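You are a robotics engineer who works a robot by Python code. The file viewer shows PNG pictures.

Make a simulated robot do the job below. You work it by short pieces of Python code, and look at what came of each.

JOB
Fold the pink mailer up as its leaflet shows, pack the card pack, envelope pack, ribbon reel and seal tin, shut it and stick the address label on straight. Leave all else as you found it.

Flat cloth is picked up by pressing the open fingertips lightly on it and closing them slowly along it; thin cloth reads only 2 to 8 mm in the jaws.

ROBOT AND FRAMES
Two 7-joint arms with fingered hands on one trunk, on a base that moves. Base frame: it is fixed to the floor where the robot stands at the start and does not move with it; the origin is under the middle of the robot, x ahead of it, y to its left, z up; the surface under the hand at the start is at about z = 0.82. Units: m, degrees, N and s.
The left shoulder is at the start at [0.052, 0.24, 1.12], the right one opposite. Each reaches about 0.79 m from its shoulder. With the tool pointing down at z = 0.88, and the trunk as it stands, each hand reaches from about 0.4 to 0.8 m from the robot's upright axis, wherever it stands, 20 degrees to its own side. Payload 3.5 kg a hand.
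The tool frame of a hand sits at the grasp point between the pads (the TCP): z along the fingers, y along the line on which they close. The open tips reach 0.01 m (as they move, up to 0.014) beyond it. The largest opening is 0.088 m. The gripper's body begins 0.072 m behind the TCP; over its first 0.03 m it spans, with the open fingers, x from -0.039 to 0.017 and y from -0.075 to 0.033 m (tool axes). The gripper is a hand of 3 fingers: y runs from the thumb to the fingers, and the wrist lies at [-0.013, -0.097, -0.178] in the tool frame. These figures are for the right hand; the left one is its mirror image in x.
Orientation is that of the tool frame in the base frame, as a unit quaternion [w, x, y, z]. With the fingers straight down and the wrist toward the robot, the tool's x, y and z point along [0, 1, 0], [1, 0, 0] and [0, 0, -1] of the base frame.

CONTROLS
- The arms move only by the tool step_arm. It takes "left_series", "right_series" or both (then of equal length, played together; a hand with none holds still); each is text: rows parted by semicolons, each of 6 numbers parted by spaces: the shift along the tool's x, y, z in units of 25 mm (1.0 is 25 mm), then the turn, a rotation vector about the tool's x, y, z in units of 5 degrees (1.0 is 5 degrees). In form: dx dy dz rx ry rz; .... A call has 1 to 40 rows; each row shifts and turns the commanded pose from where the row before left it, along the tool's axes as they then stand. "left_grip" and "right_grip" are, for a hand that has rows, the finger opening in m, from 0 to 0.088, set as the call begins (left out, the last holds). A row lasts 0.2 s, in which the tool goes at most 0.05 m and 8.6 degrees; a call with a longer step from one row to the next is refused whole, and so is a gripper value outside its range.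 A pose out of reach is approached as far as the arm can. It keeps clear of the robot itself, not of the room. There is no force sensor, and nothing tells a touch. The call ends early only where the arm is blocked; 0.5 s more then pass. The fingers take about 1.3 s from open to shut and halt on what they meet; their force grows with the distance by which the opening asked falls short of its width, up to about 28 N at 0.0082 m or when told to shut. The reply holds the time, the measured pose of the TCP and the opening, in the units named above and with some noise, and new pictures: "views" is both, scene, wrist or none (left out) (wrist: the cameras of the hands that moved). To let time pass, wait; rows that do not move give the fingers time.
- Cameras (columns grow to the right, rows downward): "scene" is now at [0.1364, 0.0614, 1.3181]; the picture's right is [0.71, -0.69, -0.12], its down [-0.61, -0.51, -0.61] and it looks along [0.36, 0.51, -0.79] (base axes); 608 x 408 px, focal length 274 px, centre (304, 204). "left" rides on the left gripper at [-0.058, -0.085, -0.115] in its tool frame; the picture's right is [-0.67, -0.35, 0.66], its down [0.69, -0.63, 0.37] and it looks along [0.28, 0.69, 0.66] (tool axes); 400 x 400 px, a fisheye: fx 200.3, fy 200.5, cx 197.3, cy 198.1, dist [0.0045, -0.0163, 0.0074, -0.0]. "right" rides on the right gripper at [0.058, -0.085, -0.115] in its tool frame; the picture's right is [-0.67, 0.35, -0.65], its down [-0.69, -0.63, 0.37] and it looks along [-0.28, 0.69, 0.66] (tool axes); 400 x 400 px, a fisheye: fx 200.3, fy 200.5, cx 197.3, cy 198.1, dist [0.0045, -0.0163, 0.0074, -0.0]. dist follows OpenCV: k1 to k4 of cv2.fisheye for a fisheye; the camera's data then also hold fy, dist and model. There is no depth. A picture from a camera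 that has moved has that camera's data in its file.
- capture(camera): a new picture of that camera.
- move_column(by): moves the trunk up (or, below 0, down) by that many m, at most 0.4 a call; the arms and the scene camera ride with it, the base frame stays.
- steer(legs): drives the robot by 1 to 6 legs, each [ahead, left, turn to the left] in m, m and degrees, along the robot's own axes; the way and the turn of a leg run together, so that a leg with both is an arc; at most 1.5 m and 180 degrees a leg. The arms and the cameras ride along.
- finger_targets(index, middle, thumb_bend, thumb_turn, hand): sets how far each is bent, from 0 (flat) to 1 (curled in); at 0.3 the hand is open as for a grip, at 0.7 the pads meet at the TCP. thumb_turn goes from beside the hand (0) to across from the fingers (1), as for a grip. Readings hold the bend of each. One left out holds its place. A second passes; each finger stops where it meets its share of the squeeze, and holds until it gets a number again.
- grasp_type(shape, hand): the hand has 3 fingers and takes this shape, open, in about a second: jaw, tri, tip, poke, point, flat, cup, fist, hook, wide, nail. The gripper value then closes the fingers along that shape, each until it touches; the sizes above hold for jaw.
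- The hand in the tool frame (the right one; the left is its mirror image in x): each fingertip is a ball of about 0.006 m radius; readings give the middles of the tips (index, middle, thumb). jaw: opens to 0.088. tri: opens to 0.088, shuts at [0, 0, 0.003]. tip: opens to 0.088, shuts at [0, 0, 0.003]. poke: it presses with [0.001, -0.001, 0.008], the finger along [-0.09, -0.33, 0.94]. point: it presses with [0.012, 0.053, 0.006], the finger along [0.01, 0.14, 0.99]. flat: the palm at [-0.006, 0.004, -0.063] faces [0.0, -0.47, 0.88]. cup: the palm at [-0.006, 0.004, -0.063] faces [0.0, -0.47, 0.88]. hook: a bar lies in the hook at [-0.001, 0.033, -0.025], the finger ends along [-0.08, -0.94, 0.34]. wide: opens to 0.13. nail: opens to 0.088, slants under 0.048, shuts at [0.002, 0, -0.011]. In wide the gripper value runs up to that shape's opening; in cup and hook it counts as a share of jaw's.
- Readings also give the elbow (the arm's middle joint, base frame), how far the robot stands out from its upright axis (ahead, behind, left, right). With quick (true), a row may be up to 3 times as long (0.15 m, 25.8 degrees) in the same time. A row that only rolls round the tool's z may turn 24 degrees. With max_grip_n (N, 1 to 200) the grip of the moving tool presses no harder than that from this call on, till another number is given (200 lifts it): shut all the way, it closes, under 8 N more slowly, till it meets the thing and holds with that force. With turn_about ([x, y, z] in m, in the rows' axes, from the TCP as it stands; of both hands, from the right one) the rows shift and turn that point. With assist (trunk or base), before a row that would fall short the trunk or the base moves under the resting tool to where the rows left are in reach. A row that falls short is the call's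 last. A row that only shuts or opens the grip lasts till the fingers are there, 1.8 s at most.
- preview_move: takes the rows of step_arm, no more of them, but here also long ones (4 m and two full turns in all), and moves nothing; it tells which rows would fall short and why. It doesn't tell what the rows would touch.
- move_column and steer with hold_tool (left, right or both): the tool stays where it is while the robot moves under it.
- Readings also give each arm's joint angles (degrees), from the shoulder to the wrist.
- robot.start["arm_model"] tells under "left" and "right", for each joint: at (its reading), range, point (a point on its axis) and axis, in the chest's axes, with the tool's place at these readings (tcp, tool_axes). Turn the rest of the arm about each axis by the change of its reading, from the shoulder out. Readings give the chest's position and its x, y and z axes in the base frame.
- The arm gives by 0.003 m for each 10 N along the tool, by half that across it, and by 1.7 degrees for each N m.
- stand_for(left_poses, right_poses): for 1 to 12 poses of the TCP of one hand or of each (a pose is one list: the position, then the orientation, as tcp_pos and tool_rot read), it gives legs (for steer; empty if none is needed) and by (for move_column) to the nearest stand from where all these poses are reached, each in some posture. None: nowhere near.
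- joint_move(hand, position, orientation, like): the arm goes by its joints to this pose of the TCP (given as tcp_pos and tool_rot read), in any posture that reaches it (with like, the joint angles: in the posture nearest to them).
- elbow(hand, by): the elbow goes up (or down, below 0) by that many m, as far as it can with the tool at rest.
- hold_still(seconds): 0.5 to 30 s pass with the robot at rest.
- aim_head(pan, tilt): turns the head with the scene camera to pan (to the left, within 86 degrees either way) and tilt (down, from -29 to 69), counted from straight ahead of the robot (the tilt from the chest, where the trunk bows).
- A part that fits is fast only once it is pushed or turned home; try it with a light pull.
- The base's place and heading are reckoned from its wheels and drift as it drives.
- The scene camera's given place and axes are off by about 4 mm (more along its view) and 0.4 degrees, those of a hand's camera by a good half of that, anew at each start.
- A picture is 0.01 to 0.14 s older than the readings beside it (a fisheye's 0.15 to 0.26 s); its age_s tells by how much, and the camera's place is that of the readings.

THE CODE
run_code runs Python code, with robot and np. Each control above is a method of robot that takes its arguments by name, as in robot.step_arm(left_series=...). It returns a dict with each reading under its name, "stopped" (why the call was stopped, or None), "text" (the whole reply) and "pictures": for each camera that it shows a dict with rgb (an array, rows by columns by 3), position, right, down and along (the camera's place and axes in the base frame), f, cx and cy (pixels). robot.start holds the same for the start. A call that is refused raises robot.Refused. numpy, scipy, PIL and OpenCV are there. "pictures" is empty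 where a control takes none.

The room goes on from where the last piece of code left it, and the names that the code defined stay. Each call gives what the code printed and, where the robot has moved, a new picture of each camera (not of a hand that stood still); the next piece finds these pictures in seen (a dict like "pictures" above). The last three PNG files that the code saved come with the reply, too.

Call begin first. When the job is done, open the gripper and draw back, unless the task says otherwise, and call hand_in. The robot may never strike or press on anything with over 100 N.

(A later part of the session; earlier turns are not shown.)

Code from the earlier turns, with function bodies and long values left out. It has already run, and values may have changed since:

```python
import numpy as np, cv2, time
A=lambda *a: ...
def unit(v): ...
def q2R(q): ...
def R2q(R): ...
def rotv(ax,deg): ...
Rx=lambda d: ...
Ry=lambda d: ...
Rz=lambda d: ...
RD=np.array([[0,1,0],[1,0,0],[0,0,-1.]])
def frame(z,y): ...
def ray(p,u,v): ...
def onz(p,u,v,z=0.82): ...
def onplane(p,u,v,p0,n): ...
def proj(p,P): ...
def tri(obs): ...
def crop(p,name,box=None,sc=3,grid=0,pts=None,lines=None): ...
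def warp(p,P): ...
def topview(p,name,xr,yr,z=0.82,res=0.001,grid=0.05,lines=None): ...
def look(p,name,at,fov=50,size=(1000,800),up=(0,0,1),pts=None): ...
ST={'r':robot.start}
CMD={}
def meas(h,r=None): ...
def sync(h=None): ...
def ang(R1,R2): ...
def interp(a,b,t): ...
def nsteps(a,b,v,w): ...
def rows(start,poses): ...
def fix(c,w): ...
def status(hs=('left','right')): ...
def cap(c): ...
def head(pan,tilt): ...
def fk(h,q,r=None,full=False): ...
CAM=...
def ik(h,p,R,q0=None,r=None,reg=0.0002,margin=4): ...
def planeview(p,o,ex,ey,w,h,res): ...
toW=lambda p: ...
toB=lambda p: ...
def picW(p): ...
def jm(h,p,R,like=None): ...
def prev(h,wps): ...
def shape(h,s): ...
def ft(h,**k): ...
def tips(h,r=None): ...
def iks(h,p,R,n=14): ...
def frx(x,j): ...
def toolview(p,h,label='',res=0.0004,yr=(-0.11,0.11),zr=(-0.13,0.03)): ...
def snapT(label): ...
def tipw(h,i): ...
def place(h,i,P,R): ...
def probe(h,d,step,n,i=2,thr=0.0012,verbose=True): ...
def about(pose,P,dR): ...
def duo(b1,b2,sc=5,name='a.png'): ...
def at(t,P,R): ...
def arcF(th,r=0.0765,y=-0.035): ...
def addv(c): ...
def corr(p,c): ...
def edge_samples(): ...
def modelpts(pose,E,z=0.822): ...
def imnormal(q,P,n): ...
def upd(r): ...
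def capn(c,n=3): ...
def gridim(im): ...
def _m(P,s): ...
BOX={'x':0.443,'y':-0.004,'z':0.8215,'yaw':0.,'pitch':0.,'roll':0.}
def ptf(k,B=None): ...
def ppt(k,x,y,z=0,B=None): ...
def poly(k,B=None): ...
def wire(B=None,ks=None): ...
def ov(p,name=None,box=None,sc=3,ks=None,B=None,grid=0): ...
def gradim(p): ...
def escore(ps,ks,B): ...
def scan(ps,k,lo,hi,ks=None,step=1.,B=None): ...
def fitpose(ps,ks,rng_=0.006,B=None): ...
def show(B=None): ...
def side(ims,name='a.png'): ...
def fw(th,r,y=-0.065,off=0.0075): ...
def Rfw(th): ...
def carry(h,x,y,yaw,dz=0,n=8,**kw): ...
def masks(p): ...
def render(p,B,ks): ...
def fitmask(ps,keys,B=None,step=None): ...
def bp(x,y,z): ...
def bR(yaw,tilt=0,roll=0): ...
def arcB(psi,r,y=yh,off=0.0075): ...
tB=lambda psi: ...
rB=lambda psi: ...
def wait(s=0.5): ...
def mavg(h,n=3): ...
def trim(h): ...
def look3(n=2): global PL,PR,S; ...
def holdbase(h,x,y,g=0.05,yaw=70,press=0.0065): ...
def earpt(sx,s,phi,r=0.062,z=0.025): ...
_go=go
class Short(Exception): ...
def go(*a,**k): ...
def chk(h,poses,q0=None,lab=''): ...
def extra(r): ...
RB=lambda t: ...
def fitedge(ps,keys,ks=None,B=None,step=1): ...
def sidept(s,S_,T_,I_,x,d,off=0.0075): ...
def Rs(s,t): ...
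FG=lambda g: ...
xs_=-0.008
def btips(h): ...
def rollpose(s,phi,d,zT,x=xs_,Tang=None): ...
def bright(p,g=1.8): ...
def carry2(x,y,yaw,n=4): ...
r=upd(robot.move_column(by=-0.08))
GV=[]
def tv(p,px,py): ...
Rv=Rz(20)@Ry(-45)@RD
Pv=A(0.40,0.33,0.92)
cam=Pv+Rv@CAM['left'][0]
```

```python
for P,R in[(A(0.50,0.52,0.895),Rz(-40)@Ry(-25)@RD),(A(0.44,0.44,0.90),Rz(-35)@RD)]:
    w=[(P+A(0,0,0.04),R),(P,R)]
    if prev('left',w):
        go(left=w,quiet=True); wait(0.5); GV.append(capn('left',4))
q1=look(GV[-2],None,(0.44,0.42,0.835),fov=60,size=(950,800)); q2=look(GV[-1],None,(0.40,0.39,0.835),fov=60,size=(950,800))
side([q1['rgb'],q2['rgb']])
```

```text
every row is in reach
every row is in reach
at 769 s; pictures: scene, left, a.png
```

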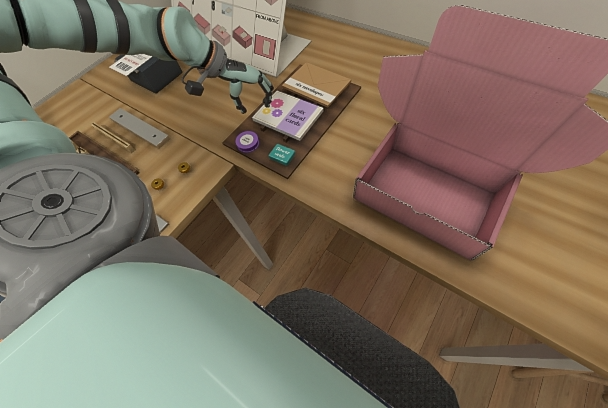

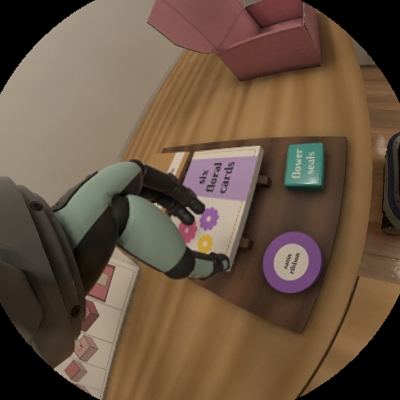

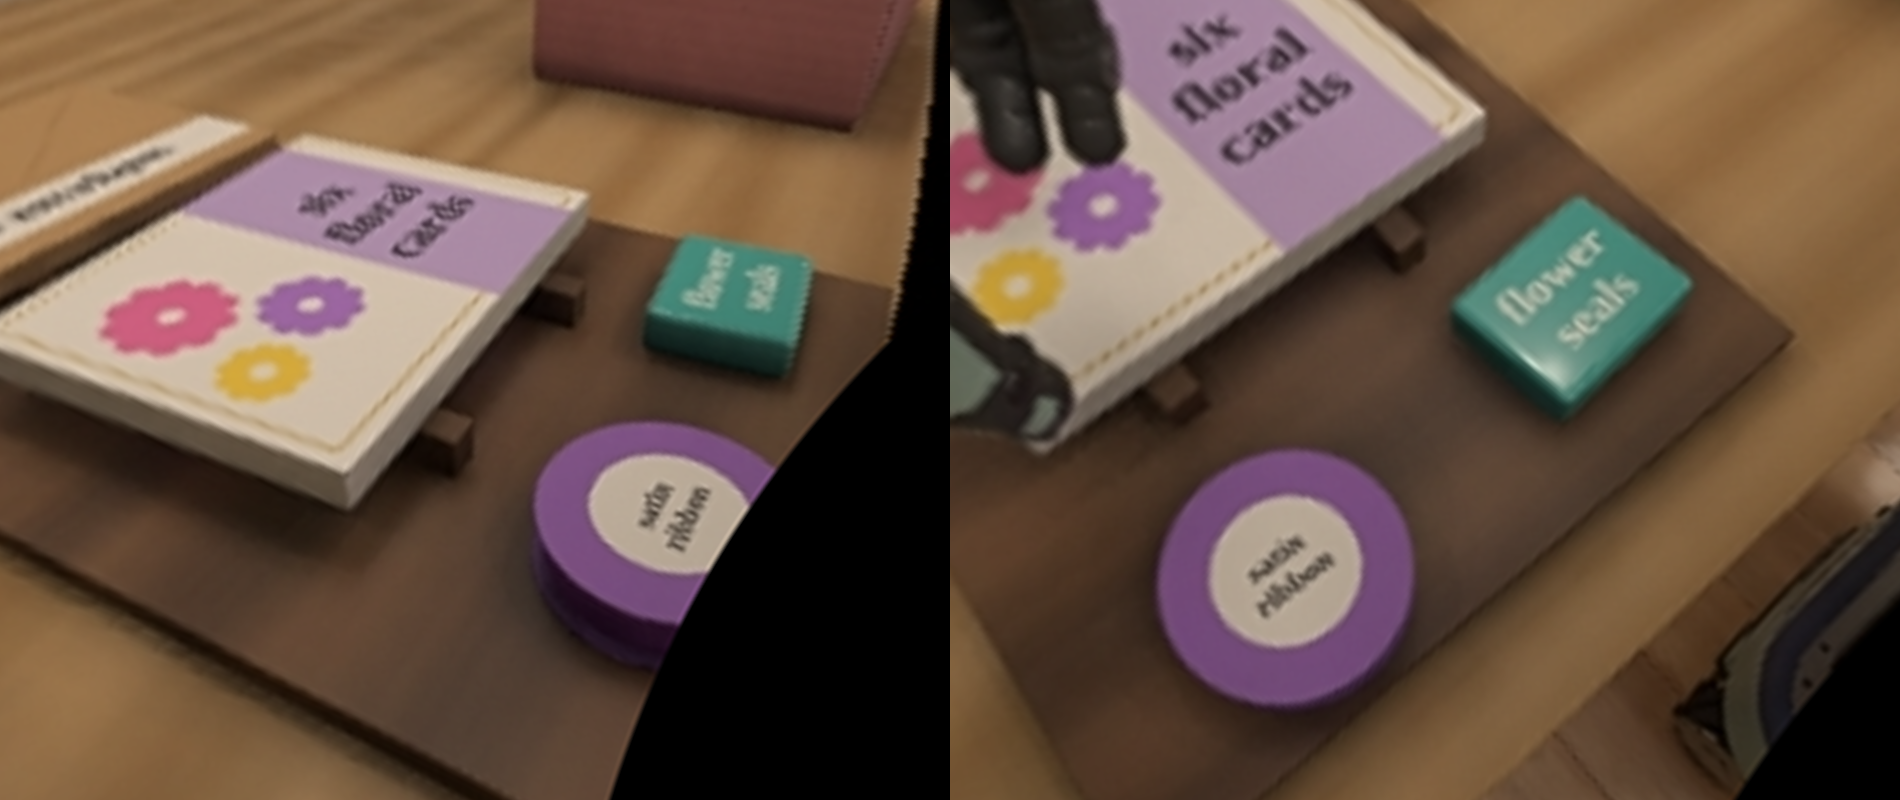

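```python
print('card NR top',tri([(q1,589,195),(q2,1484-950,110)]))
c=onz(q1,345,474,0.8503); print('card NL top',c,'bottom',onplane(q1,349,512,c,[1,0,0]))
print('reel',tri([(q1,672,512),(q2,1286-950,571),tv(GV[0],202,839)]))
print('tin NR',tri([(q1,814,258),(q2,1693-950,283)]),'FR',tri([(q1,686,235),(q2,1580-950,195)]),'FL',tri([(q1,645,313),(q2,1451-950,307)]),'NL',tri([(q1,792,345),(q2,1565-950,398)]))
print('tray corner',onz(q2,1797-950,336,0.825), 'rail',tri([(q1,584,281),(q2,1424-950,238)]))
def at_z(p,px,py,z): return onz(*tv(p,px,py),z)
C=[at_z(GV[0],118,417,.8503),at_z(GV[0],473,403,.8503),at_z(GV[0],486,676,.8503),at_z(GV[0],130,690,.8503)]; print(np.array(C),np.mean(C,0))
print(at_z(GV[1],121,422,.8503),at_z(GV[2],468,410,.8503),at_z(GV[2],480,680,.8503),at_z(GV[2],126,696,.8503))
E=[at_z(GV[1],122,83,.8477),at_z(GV[1],484,92,.8477),at_z(GV[1],477,368,.8477),at_z(GV[1],114,358,.8477)]; print(np.array(E),np.mean(E,0))
print(at_z(GV[0],112,358,.8477),at_z(GV[0],475,369,.8477),at_z(GV[0],111,378,.84))
```

```text
card NR top (array([0.449 , 0.3295, 0.8498]), [0.0005391515807082714, 0.000539151580708249])
card NL top [0.4423 0.4685 0.8503] bottom [0.4423 0.4689 0.84  ]
reel (array([0.3852, 0.4394, 0.8416]), [0.00023762901212372116, 0.00046339720073886324, 0.0003769884315305675])
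tin NR (array([0.3802, 0.3203, 0.8411]), [0.00016823705034347798, 0.00016823705034356247]) FR (array([0.4182, 0.3224, 0.8401]), [7.211194642851537e-05, 7.211194642853667e-05]) FL (array([0.4143, 0.3703, 0.8395]), [0.0003785660986863165, 0.00037856609868633297]) NL (array([0.3772, 0.3658, 0.8394]), [0.0008030875357221033, 0.0008030875357221216])
tray corner [0.3559 0.2998 0.825 ] rail (array([0.4351, 0.3621, 0.839 ]), [0.0007359975600141638, 0.0007359975600139103])
[[0.551  0.4725 0.8503]
 [0.5565 0.3321 0.8503]
 [0.4486 0.327  0.8503]
 [0.4431 0.4677 0.8503]] [0.4998 0.3998 0.8503]
[0.551  0.4711 0.8503] [0.5554 0.332  0.8503] [0.4489 0.3273 0.8503] [0.4426 0.4669 0.8503]
[[0.687  0.4713 0.8477]
 [0.6834 0.3262 0.8477]
 [0.5729 0.329  0.8477]
 [0.5769 0.4745 0.8477]] [0.6301 0.4002 0.8477]
[0.5771 0.4752 0.8477] [0.5727 0.3298 0.8477] [0.5771 0.4769 0.84  ]
at 769 s; pictures: none, as the robot has not moved
```

```python
Rc=Rz(2.6)@RD; Pc=A(0.4997,0.3995,0.8415)
go(left=(Pc+A(0,0,0.07),Rc),quiet=True); shape('left','wide'); wait(0.8); go(left=(None,None),lg=0.119,quiet=True); wait(0.5); trim('left')
go(left=(Pc+A(0,0,0.02),Rc),v=0.012); print(tips('left'))
go(left=(Pc,Rc),v=0.005); print(tips('left'))
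head(30,55)
PL=capn('left',3); PR=capn('right',3)
side([crop(PL,None,(100,120,320,360),sc=4),crop(capn('scene',2),None,(230,40,390,200),sc=6)])
```

```text
trim left [-1.   1.5 -0.6] 0.36
l p [0.4992 0.4005 0.8623] err_mm [-0.5  1.   0.8] dang 0.6 w 0.1201 j [17.2, 50.5, 2.9, 107.5, -164.5, 90.7, 172.0] t 777.2
[[0.5647 0.3983 0.8693]
 [0.5651 0.412  0.8693]
 [0.4338 0.3978 0.87  ]]
l p [0.5004 0.4019 0.8413] err_mm [ 0.7  2.4 -0.2] dang 0.9 w 0.1201 j [15.9, 48.7, 2.2, 105.4, -164.3, 86.6, 172.3] t 778.6
[[0.5659 0.3997 0.8486]
 [0.5663 0.4134 0.8485]
 [0.4347 0.3991 0.8493]]
at 780 s; pictures: scene, left, a.png
```

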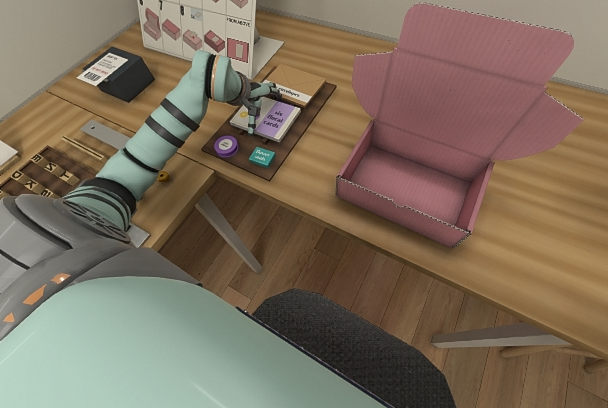

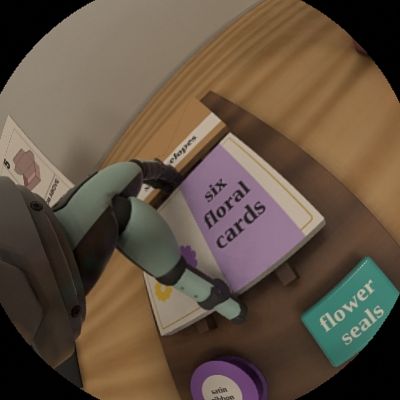

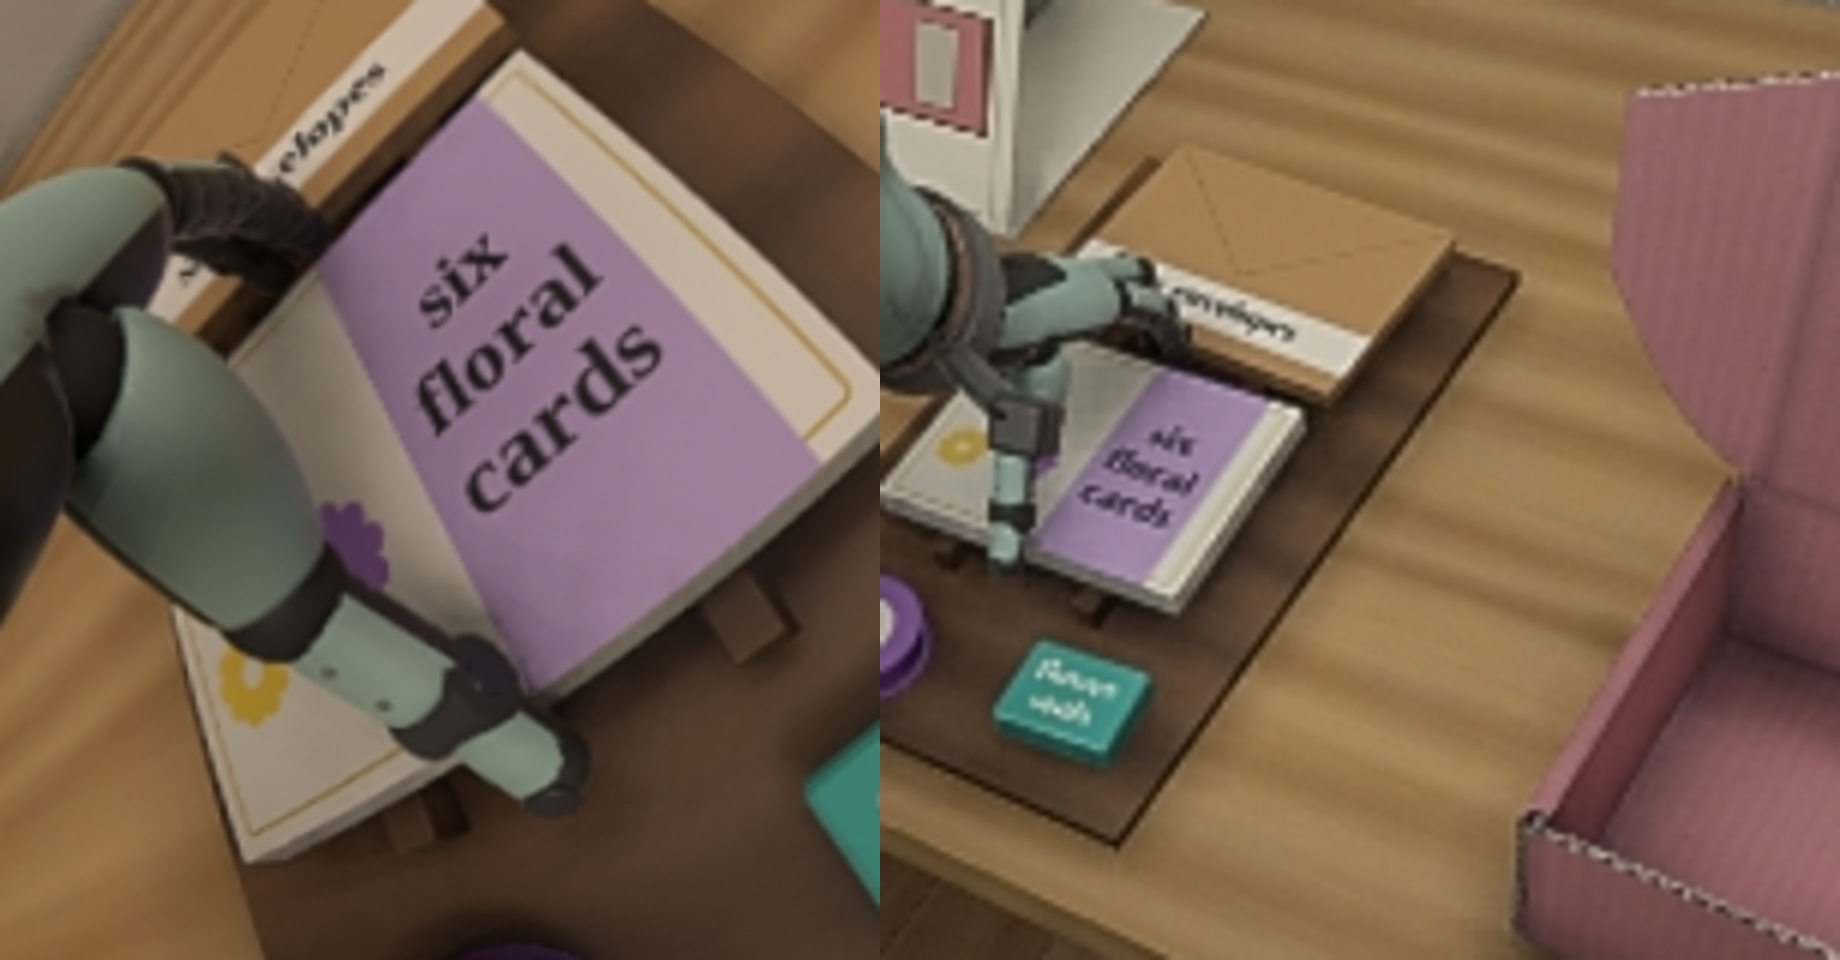

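```python
go(left=(Pc+A(0,0,0.03),Rc),v=0.01,quiet=True); go(left=(A(0.50,0.40,0.99),Rc),quiet=True)
q,e=ik('left',A(0.50,0.40,0.99),Rc,[35,70,-40,110,65,-65,65]); print(q,e)
jm('left',A(0.50,0.40,0.99),Rc,like=q)
go(left=(Pc+A(0,0,0.04),Rc),quiet=True); trim('left')
go(left=(Pc+A(0,0,0.015),Rc),v=0.012); go(left=(Pc,Rc),v=0.005); print(tips('left'))
prev('left',[(Pc+A(0,0,0.11),Rc),(A(0.46,0.03,0.95),RD),(A(0.47,0.03,0.83),RD)])
```

```text
[ 36.3517  91.2674 -23.9376 110.9122  91.2146 -71.8076  58.9693] 8.360073214377929e-07
l p [0.5    0.3988 0.9894] err_mm [-0.  -1.2 -0.6] dang 0.2 w 0.1201 j [36.2, 90.9, -25.1, 111.3, 90.0, -71.1, 59.4] t 786.2
trim left [ 0.1 -0.1 -1.3] 0.12
l p [0.4988 0.4001 0.8573] err_mm [-0.9  0.6  0.8] dang 0.1 w 0.1201 j [26.4, 78.4, -30.5, 106.8, 67.5, -59.9, 59.3] t 789.0
l p [0.4998 0.3998 0.8421] err_mm [0.1 0.3 0.6] dang 0.2 w 0.1201 j [25.7, 76.6, -31.2, 105.4, 65.3, -58.6, 58.7] t 790.1
[[0.5653 0.398  0.8493]
 [0.5656 0.4117 0.8494]
 [0.4341 0.3966 0.8498]]
every row is in reach
at 790 s; pictures: scene
```

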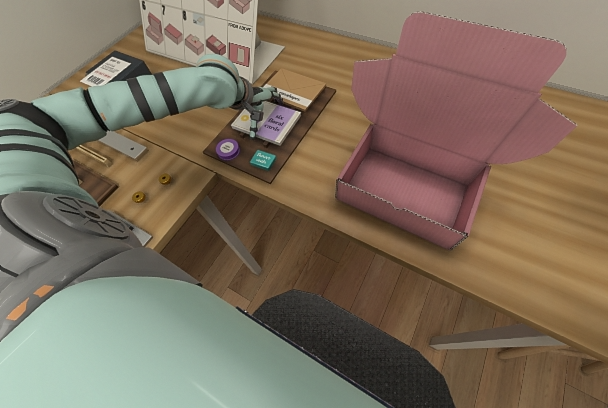

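```python
go(left=(None,None),lg=0.09,max_grip_n=10,quiet=True); wait(1.0); print(ST['r']['left_width'],ST['r']['left_bend']); print(tips('left'))
P0=capn('left',2)
go(left=(Pc+A(0,0,0.012),Rc),v=0.003); wait(1.0); print(ST['r']['left_width']); print(tips('left'))
P1=capn('left',2)
side([crop(P0,None,(100,100,340,360),sc=3.5),crop(P1,None,(100,100,340,360),sc=3.5)])
```

```text
0.1031 [0.25, 0.26, 0.0, 1.0]
[[0.5563 0.3964 0.845 ]
 [0.5557 0.41   0.844 ]
 [0.4393 0.3964 0.8466]]
l p [0.4999 0.3989 0.8551] err_mm [ 0.2 -0.6  1.6] dang 0.2 w 0.1032 j [26.3, 78.2, -30.6, 106.7, 67.2, -59.7, 59.3] t 793.3
0.1024
[[0.5567 0.3959 0.8573]
 [0.5558 0.4102 0.8553]
 [0.4404 0.3958 0.8589]]
at 794 s; pictures: scene, left, a.png
```

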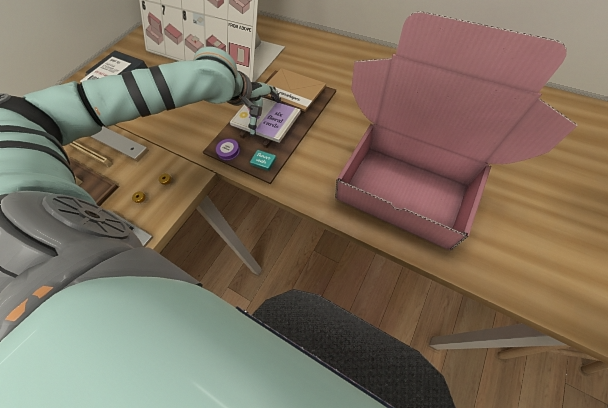

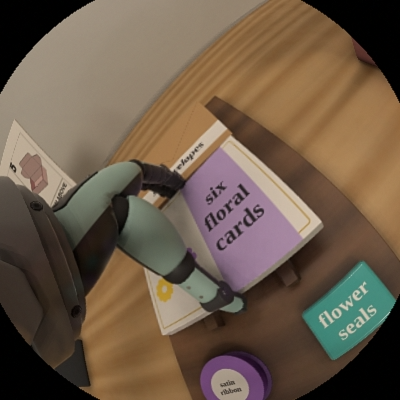

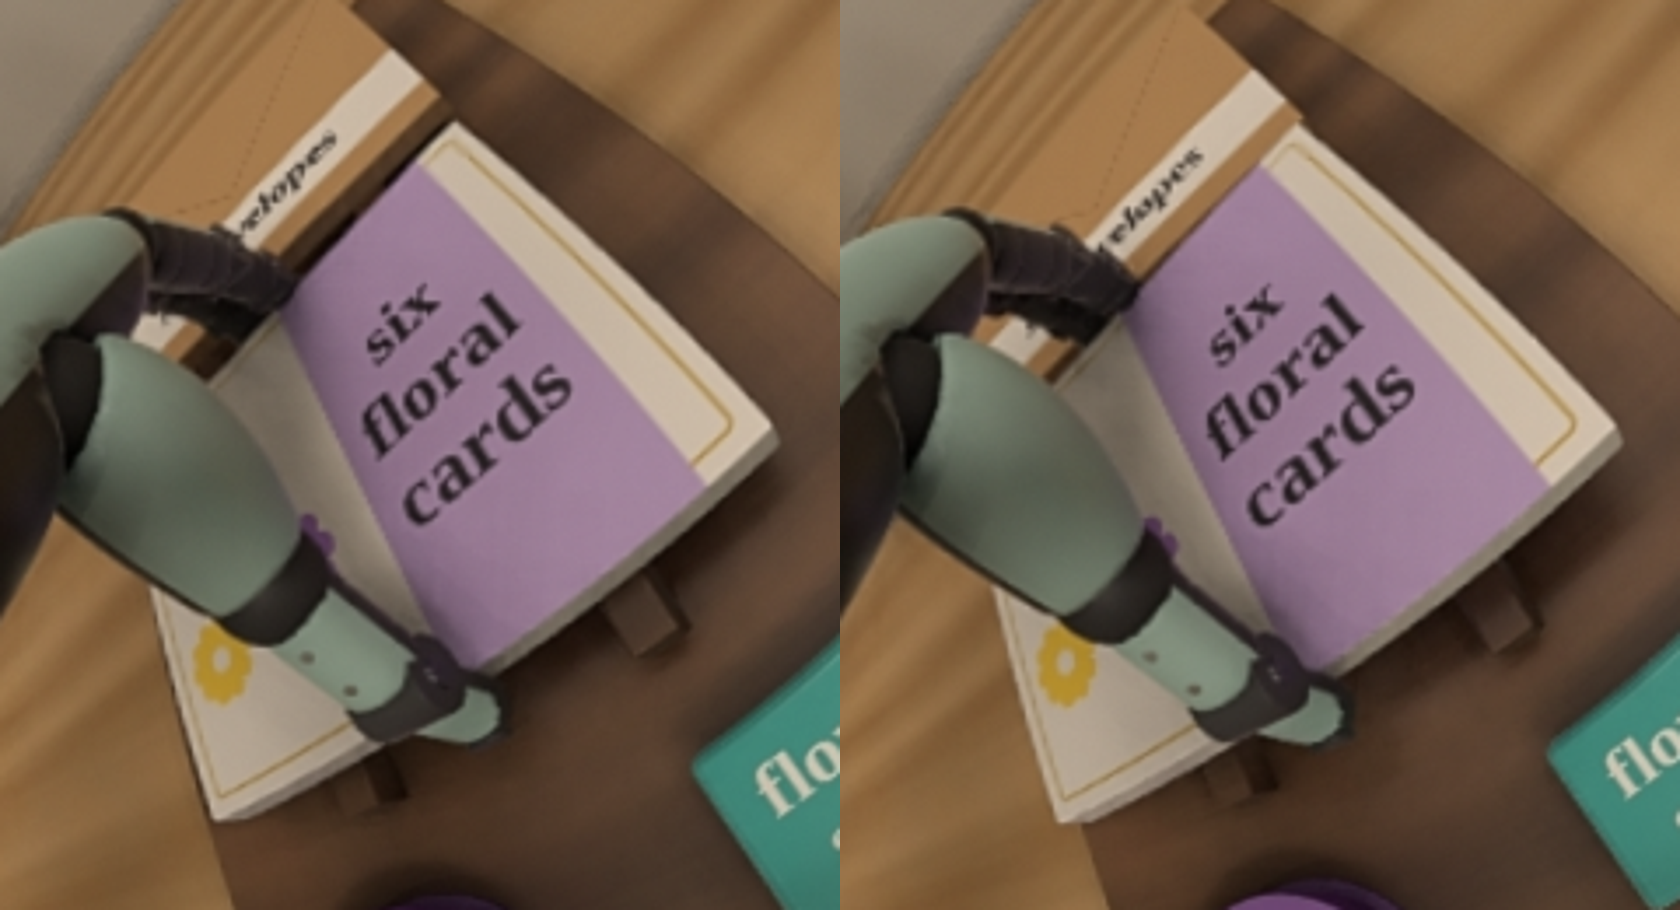

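```python
head(5,58)
go(left=[(A(0.495,0.3995,0.89),Rc),(A(0.465,0.33,0.932),RD),(bp(-0.008,0.0,0.11),bR(0))],v=0.015,w=3); print(ST['r']['left_width'])
PL=capn('left',2); PR=capn('right',2); S=capn('scene',2); print(fitmask([S,PR],['x','y','yaw'],step=0.3))
side([crop(PL,None,(60,60,400,400),sc=2.5),ov(PR,None,(0,0,340,340),sc=2.5,ks=['F','SR','SL','B'])])
```

```text
l p [0.4617 0.0289 0.9336] err_mm [-0.1 -0.2  2.1] dang 0.3 w 0.1031 j [72.0, 34.6, -59.6, 118.3, 82.3, -126.6, 128.7] t 802.2
0.1031
{'x': 0.4686, 'y': 0.0299, 'yaw': -0.9}
at 802 s; pictures: scene, left, a.png
```

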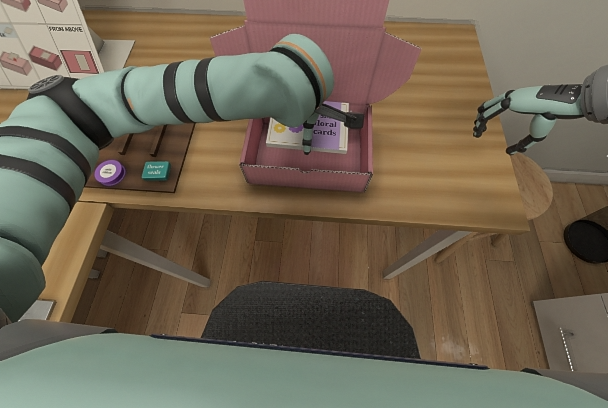

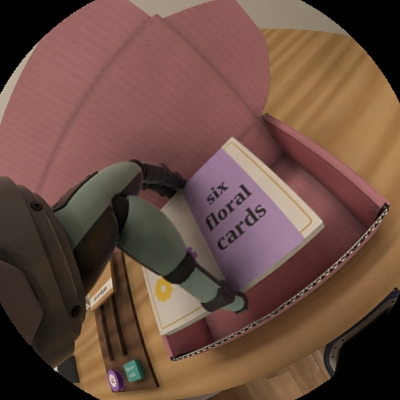

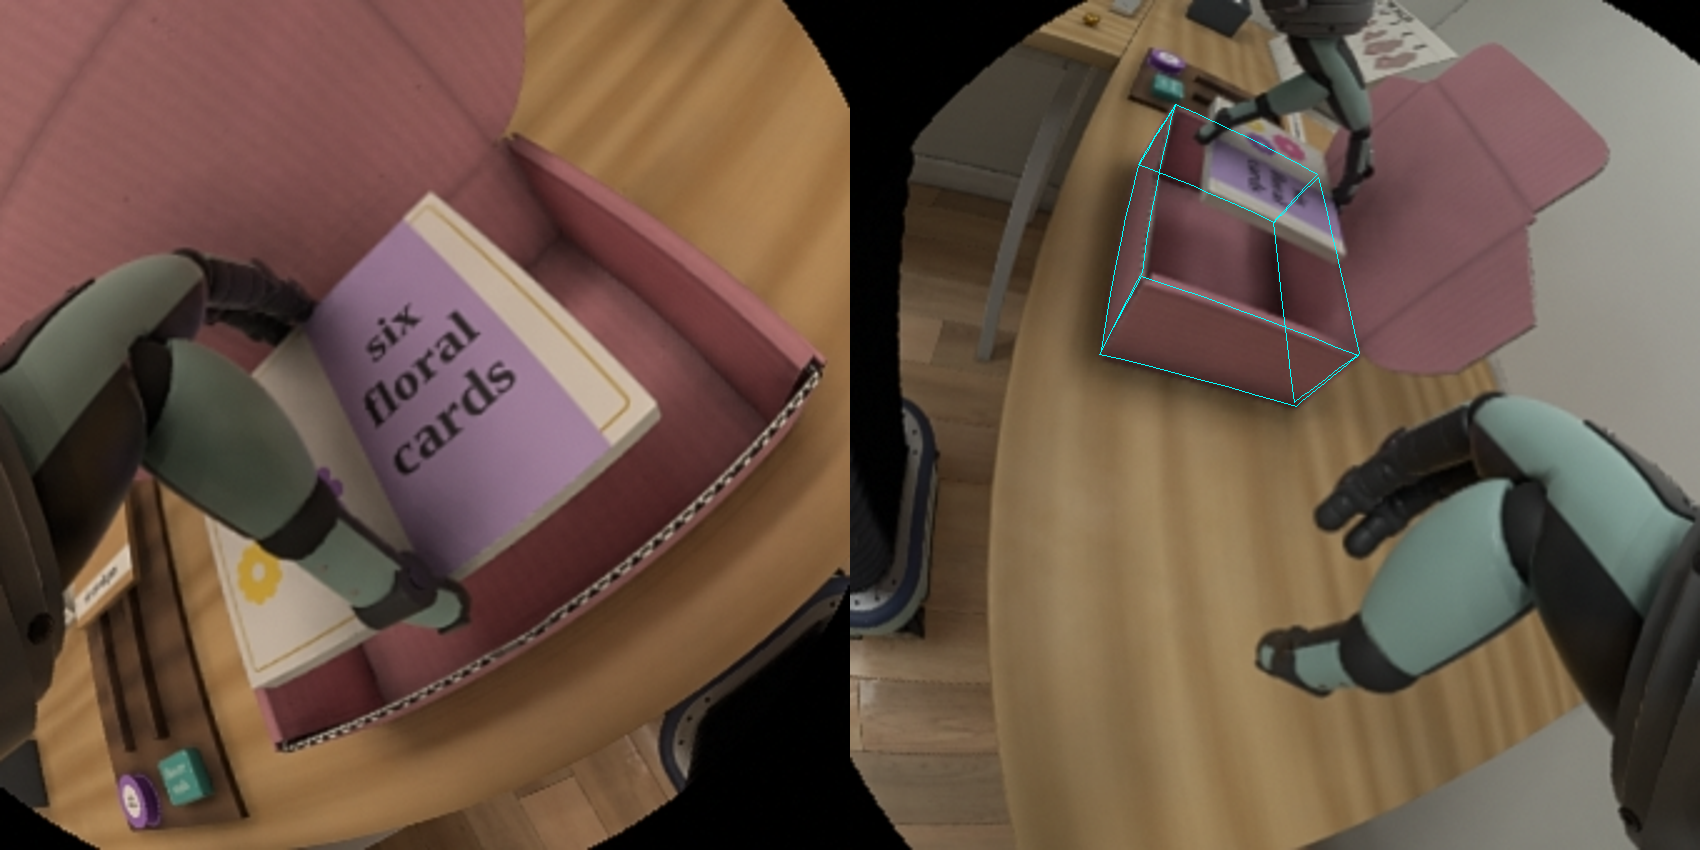

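```python
go(left=[(bp(0.004,0.0,0.08),bR(0)),(bp(0.004,0.0,0.02),bR(0))],v=0.01); 
go(left=(bp(0.004,0.0,0.0065),bR(0)),v=0.003); print(btips('left'))
go(left=(None,None),lg=0.115,quiet=True); wait(0.8); print(btips('left'))
go(left=[(bp(0.002,0.0,0.03),None),(bp(-0.005,0.0,0.115),None)],v=0.012,quiet=True)
PL=capn('left',2); crop(PL,'a.png',(60,60,400,400),sc=2.5)
```

```text
l p [0.4714 0.0299 0.845 ] err_mm [-1.2  0.   3.5] dang 0.1 w 0.1031 j [62.2, 32.4, -64.7, 111.2, 61.7, -111.4, 117.4] t 805.2
l p [0.4716 0.0297 0.8319] err_mm [-1.  -0.2  3.9] dang 0.1 w 0.1031 j [61.1, 32.0, -65.6, 110.0, 59.2, -109.3, 116.4] t 806.5
[[ 0.0596 -0.0058  0.0128]
 [ 0.0593  0.0085  0.0108]
 [-0.0572 -0.0014  0.0141]]
[[ 0.0664 -0.0056  0.0174]
 [ 0.0661  0.0086  0.0161]
 [-0.0604 -0.0006  0.018 ]]
at 811 s; pictures: scene, left, a.png
```

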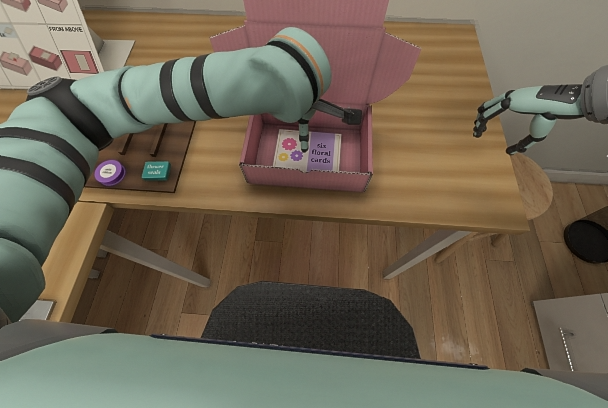

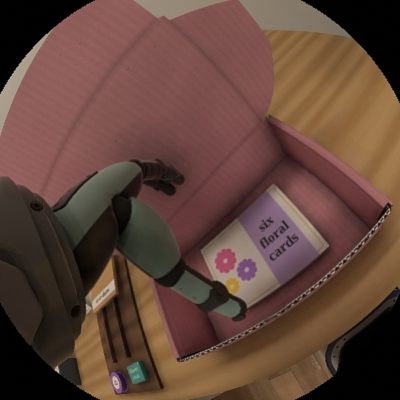

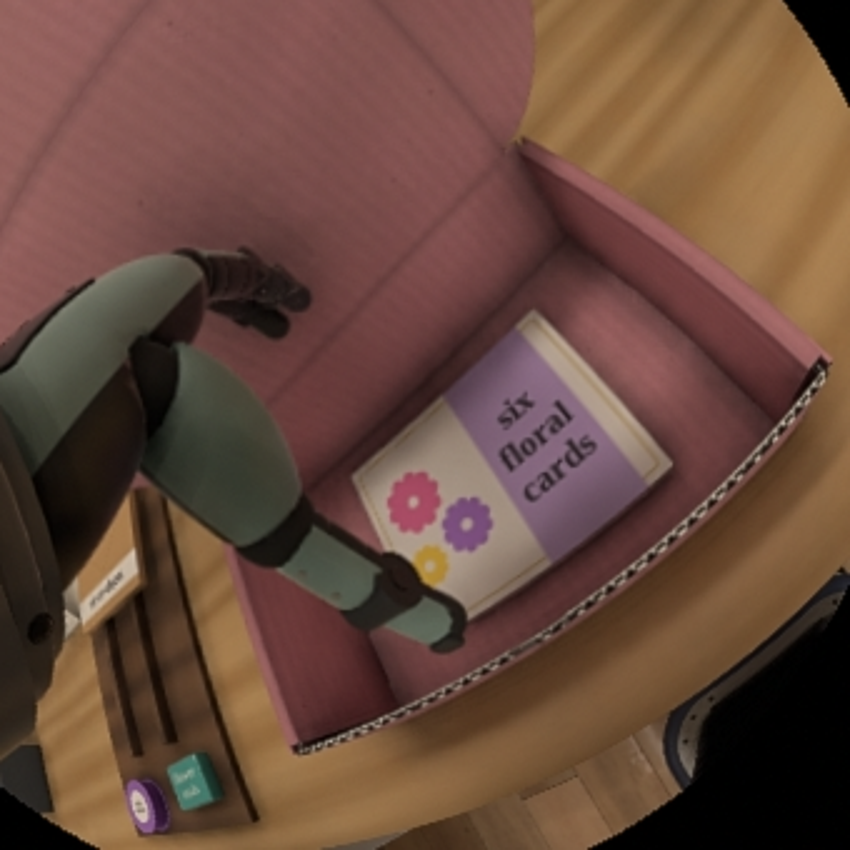

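```python
import inspect
print(BOX)
status()
```

```text
{'x': 0.46864276613788375, 'y': 0.02991866860306559, 'z': 0.8215, 'yaw': -0.9042061797892702, 'pitch': 0, 'roll': 0.0, 'F': 89, 'B': 87.75007860174, 'lid': 0.12625956650137565, 'tuck': 1.4251765423683254, 'eFL': 90, 'eBL': 90, 'SL': 90, 'TL': 90, 'IL': 90, 'DL': 0.0, 'eFR': 90, 'eBR': 90, 'SR': 90, 'TR': 90, 'IR': 90, 'DR': 0.0}
l p [0.4626 0.0306 0.939 ] err_mm [-1.   0.6  2.5] dang 0.1 w 0.1149 j [71.5, 34.8, -58.1, 118.4, 82.8, -127.1, 127.3] t 811.1
r p [ 0.4204 -0.2702  0.9705] err_mm [ 0.  -0.4 -2.3] dang 0.2 w 0.0386 j [34.1, 91.1, -23.9, 124.7, 113.3, -61.2, 9.0] t 811.1
at 811 s; pictures: none, as the robot has not moved
```

```python
look3()
crop(S,'s.png',None,2)
ye=-1.6
Re=Rz(ye)@RD
print(CMD['left'])
print(prev('left',[(A(0.46,0.10,0.96),Re),(A(0.55,0.30,0.95),Re),(A(0.63,0.40,0.93),Re),(A(0.63,0.40,0.8415),Re)]))
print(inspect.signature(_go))
print(tips('left'))
```

```text
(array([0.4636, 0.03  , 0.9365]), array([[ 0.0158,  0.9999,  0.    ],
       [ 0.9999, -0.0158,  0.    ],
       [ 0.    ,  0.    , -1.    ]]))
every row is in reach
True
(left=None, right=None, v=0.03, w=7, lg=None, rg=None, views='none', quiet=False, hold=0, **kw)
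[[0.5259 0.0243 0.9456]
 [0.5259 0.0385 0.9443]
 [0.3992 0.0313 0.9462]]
at 811 s; pictures: scene, s.png
```

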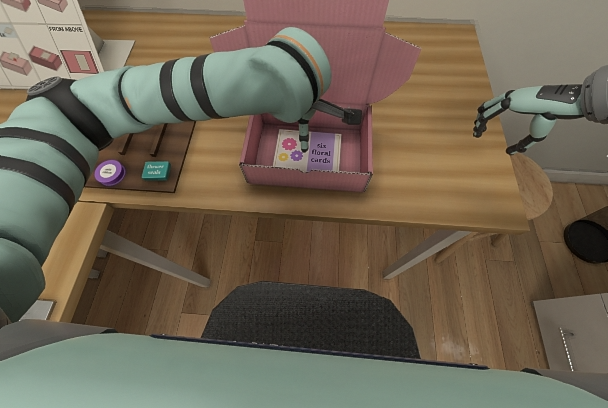

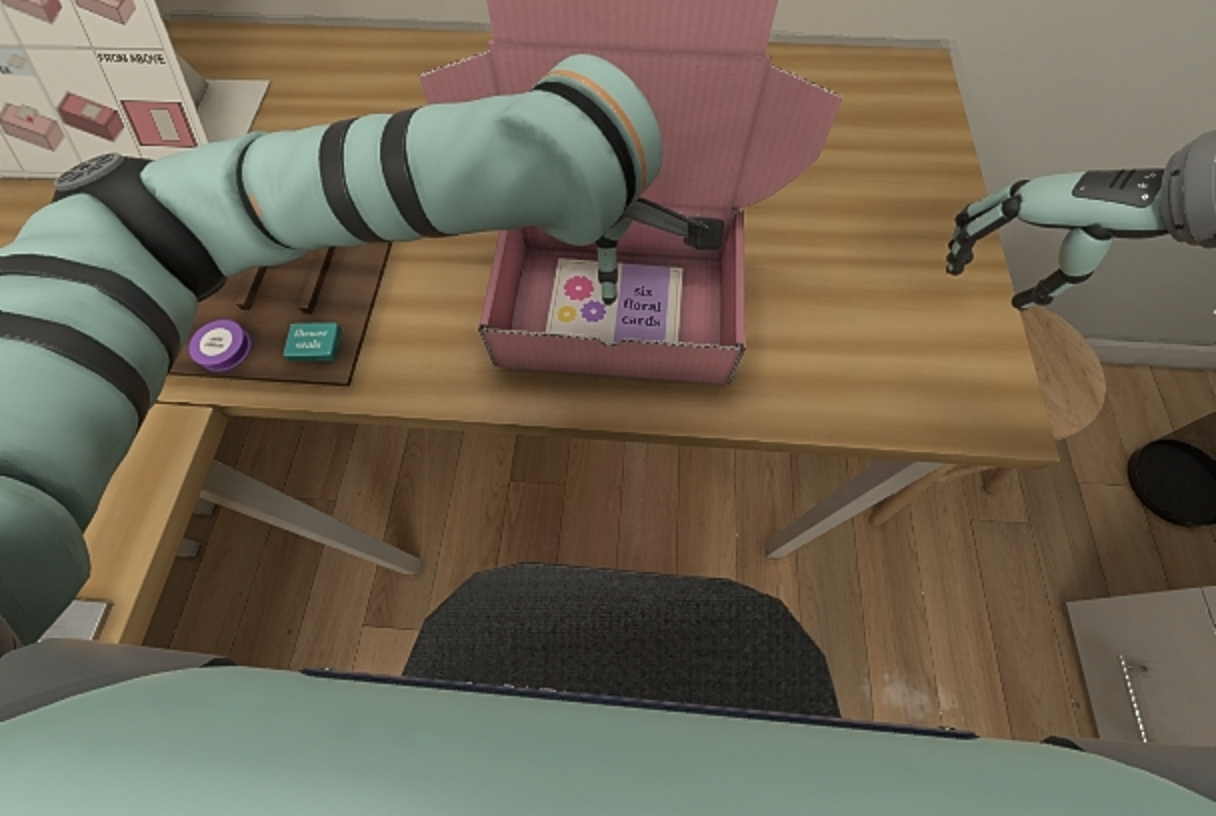

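```python
go(left=[(A(0.45,0.03,0.95),Re),(A(0.44,0.34,0.95),Re),(A(0.52,0.385,0.94),Re),(A(0.63,0.40,0.90),Re)],lg=0.128,v=0.03)
trim('left')
head(30,52)
look3()
print(tips('left'))
def rect(c,wx,wy,yaw,z):
    return [A(c[0],c[1],z)+Rz(yaw)@A(a*wx/2,b*wy/2,0) for a,b in[(-1,-1),(1,-1),(1,1),(-1,1)]]
E=rect((0.630,0.400),0.110,0.145,ye,0.8477)
crop(PL,'l.png',None,2.5,pts=E)
crop(S,'s.png',None,2,pts=E)
```

```text
l p [0.6305 0.3994 0.9009] err_mm [ 0.5 -0.6  0.9] dang 0.1 w 0.1272 j [50.5, 60.2, -28.4, 75.4, 79.5, -73.0, 35.4] t 815.6
trim left [ 0.5 -0.6  0.9] 0.14
[[0.6999 0.3933 0.9125]
 [0.7014 0.4065 0.9112]
 [0.561  0.4025 0.9124]]
at 818 s; pictures: scene, left, l.png, s.png
```

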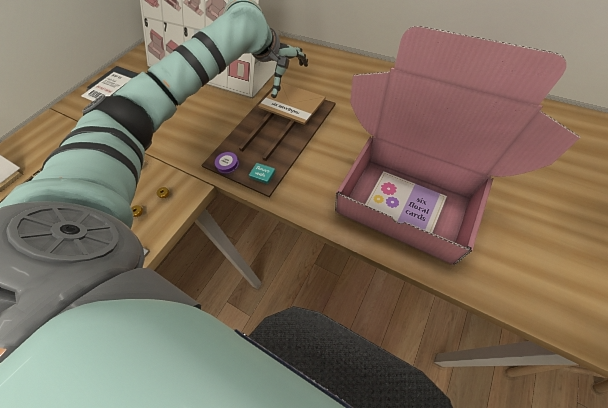

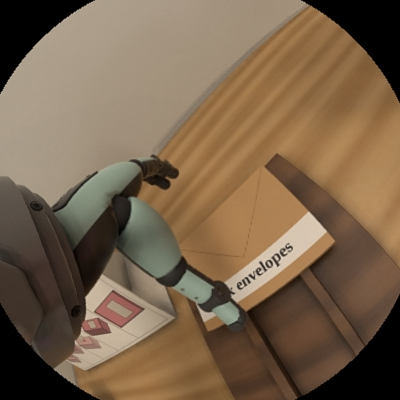

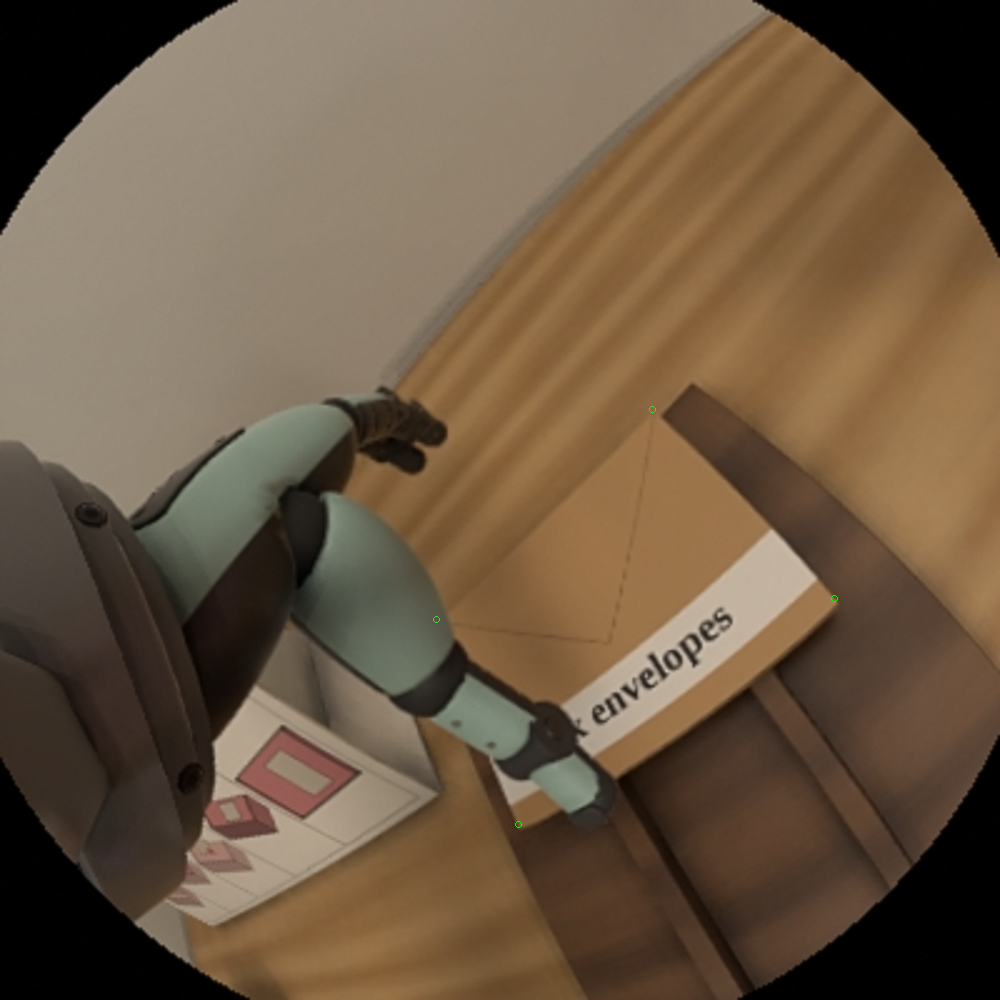

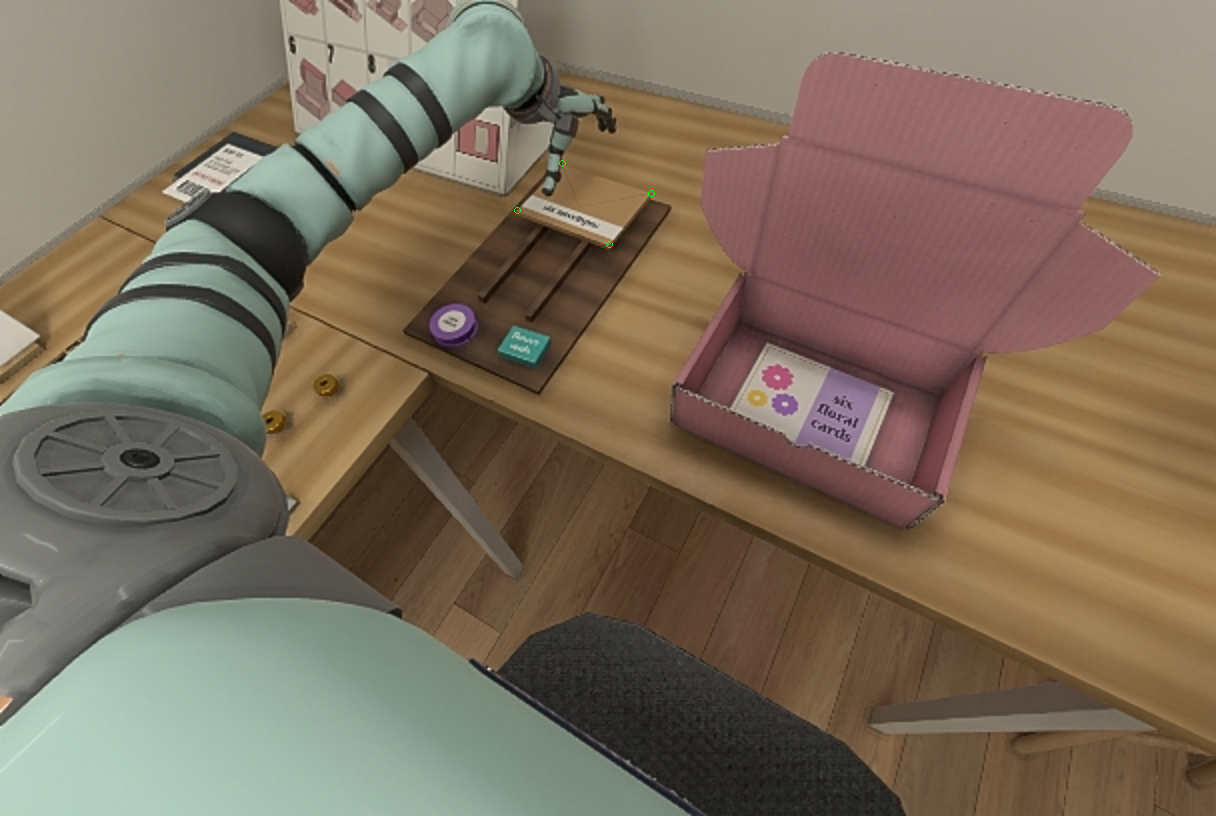

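```python
go(left=(A(0.6295,0.40,0.86),Re),v=0.015)
trim('left')
go(left=(A(0.6295,0.40,0.8395),Re),v=0.007)
print(tips('left'))
go(left=(None,None),lg=0.095,max_grip_n=10,hold=6)
print(tips('left'))
look3()
crop(PL,'l.png',None,2.5,pts=E)
```

```text
l p [0.6287 0.401  0.8614] err_mm [-0.8  1.   1.4] dang 0.1 w 0.1272 j [47.5, 57.7, -29.1, 73.4, 75.3, -67.5, 33.2] t 818.9
trim left [-0.8  1.   1.4] 0.12
l p [0.6274 0.3994 0.8394] err_mm [-2.1 -0.6 -0.1] dang 0.1 w 0.1272 j [46.4, 56.0, -29.6, 71.6, 73.3, -64.7, 31.6] t 820.3
[[0.6965 0.3928 0.8511]
 [0.6981 0.406  0.8498]
 [0.5576 0.402  0.851 ]]
l p [0.6292 0.3992 0.8426] err_mm [-0.3 -0.8  3.1] dang 0.2 w 0.1062 j [46.5, 56.1, -29.5, 71.6, 73.3, -64.7, 31.6] t 822.2
[[0.688  0.3927 0.8459]
 [0.6878 0.406  0.8433]
 [0.5693 0.4008 0.8465]]
at 822 s; pictures: scene, left, l.png
```

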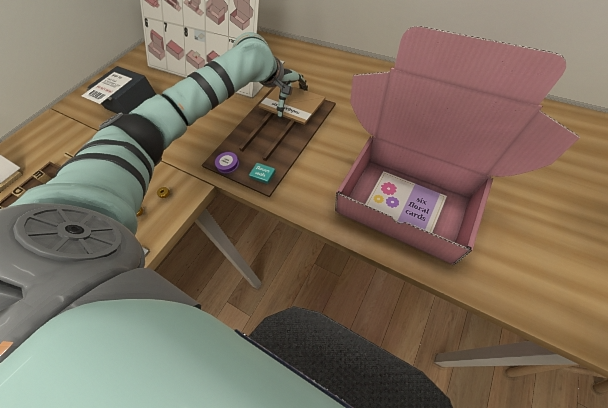

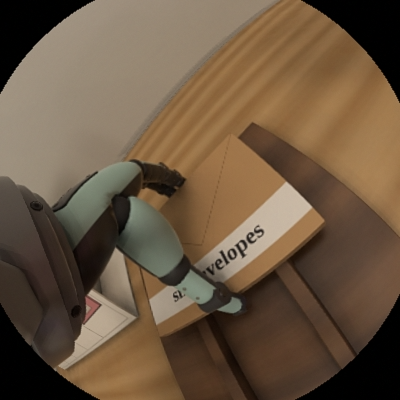

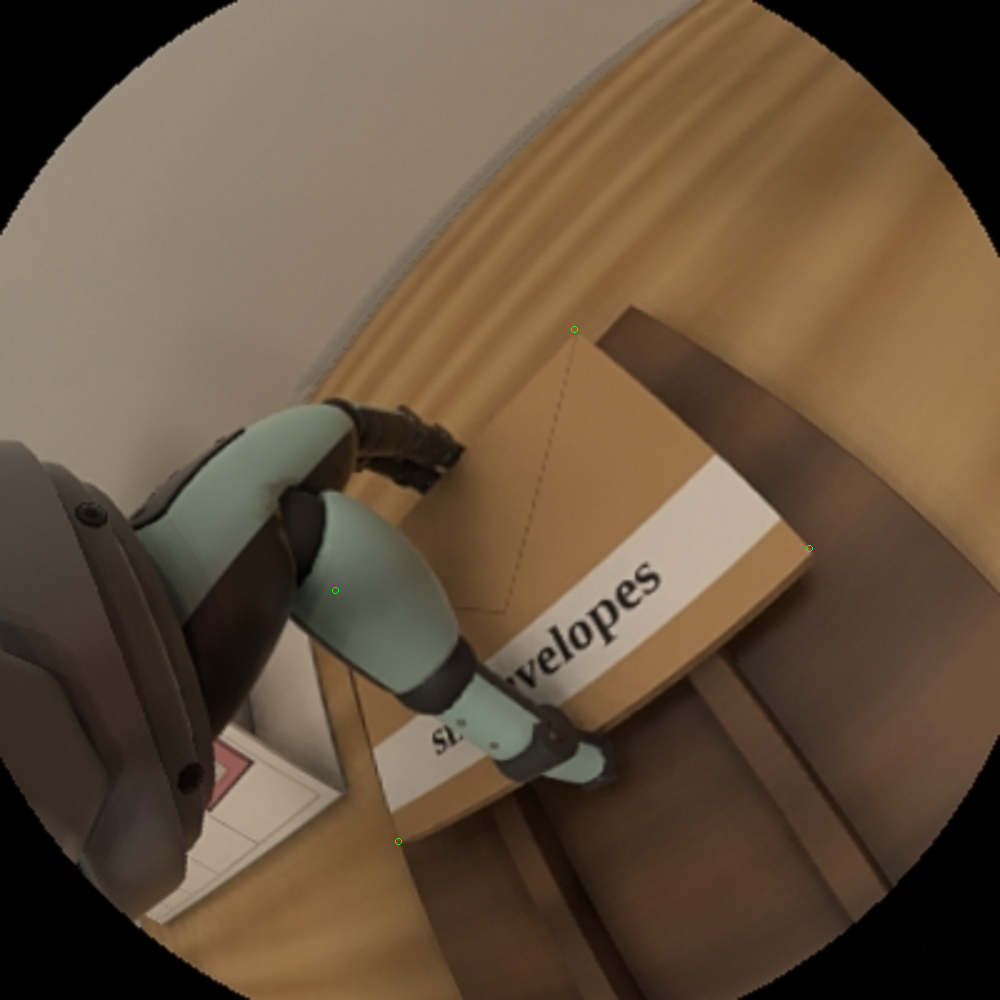

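```python
go(left=(A(0.6295,0.40,0.855),Re),v=0.005,hold=1)
print(tips('left'))
PL=capn('left',2)
crop(PL,'l.png',None,2.5,pts=[e+A(0,0,0.0155) for e in E])
```

```text
l p [0.6303 0.4001 0.8551] err_mm [0.8 0.1 0.1] dang 0.1 w 0.1063 j [47.4, 57.0, -29.2, 72.7, 74.7, -66.8, 32.7] t 823.3
[[0.6891 0.3937 0.8583]
 [0.6889 0.4069 0.8557]
 [0.5704 0.4018 0.8591]]
at 823 s; pictures: scene, left, l.png
```

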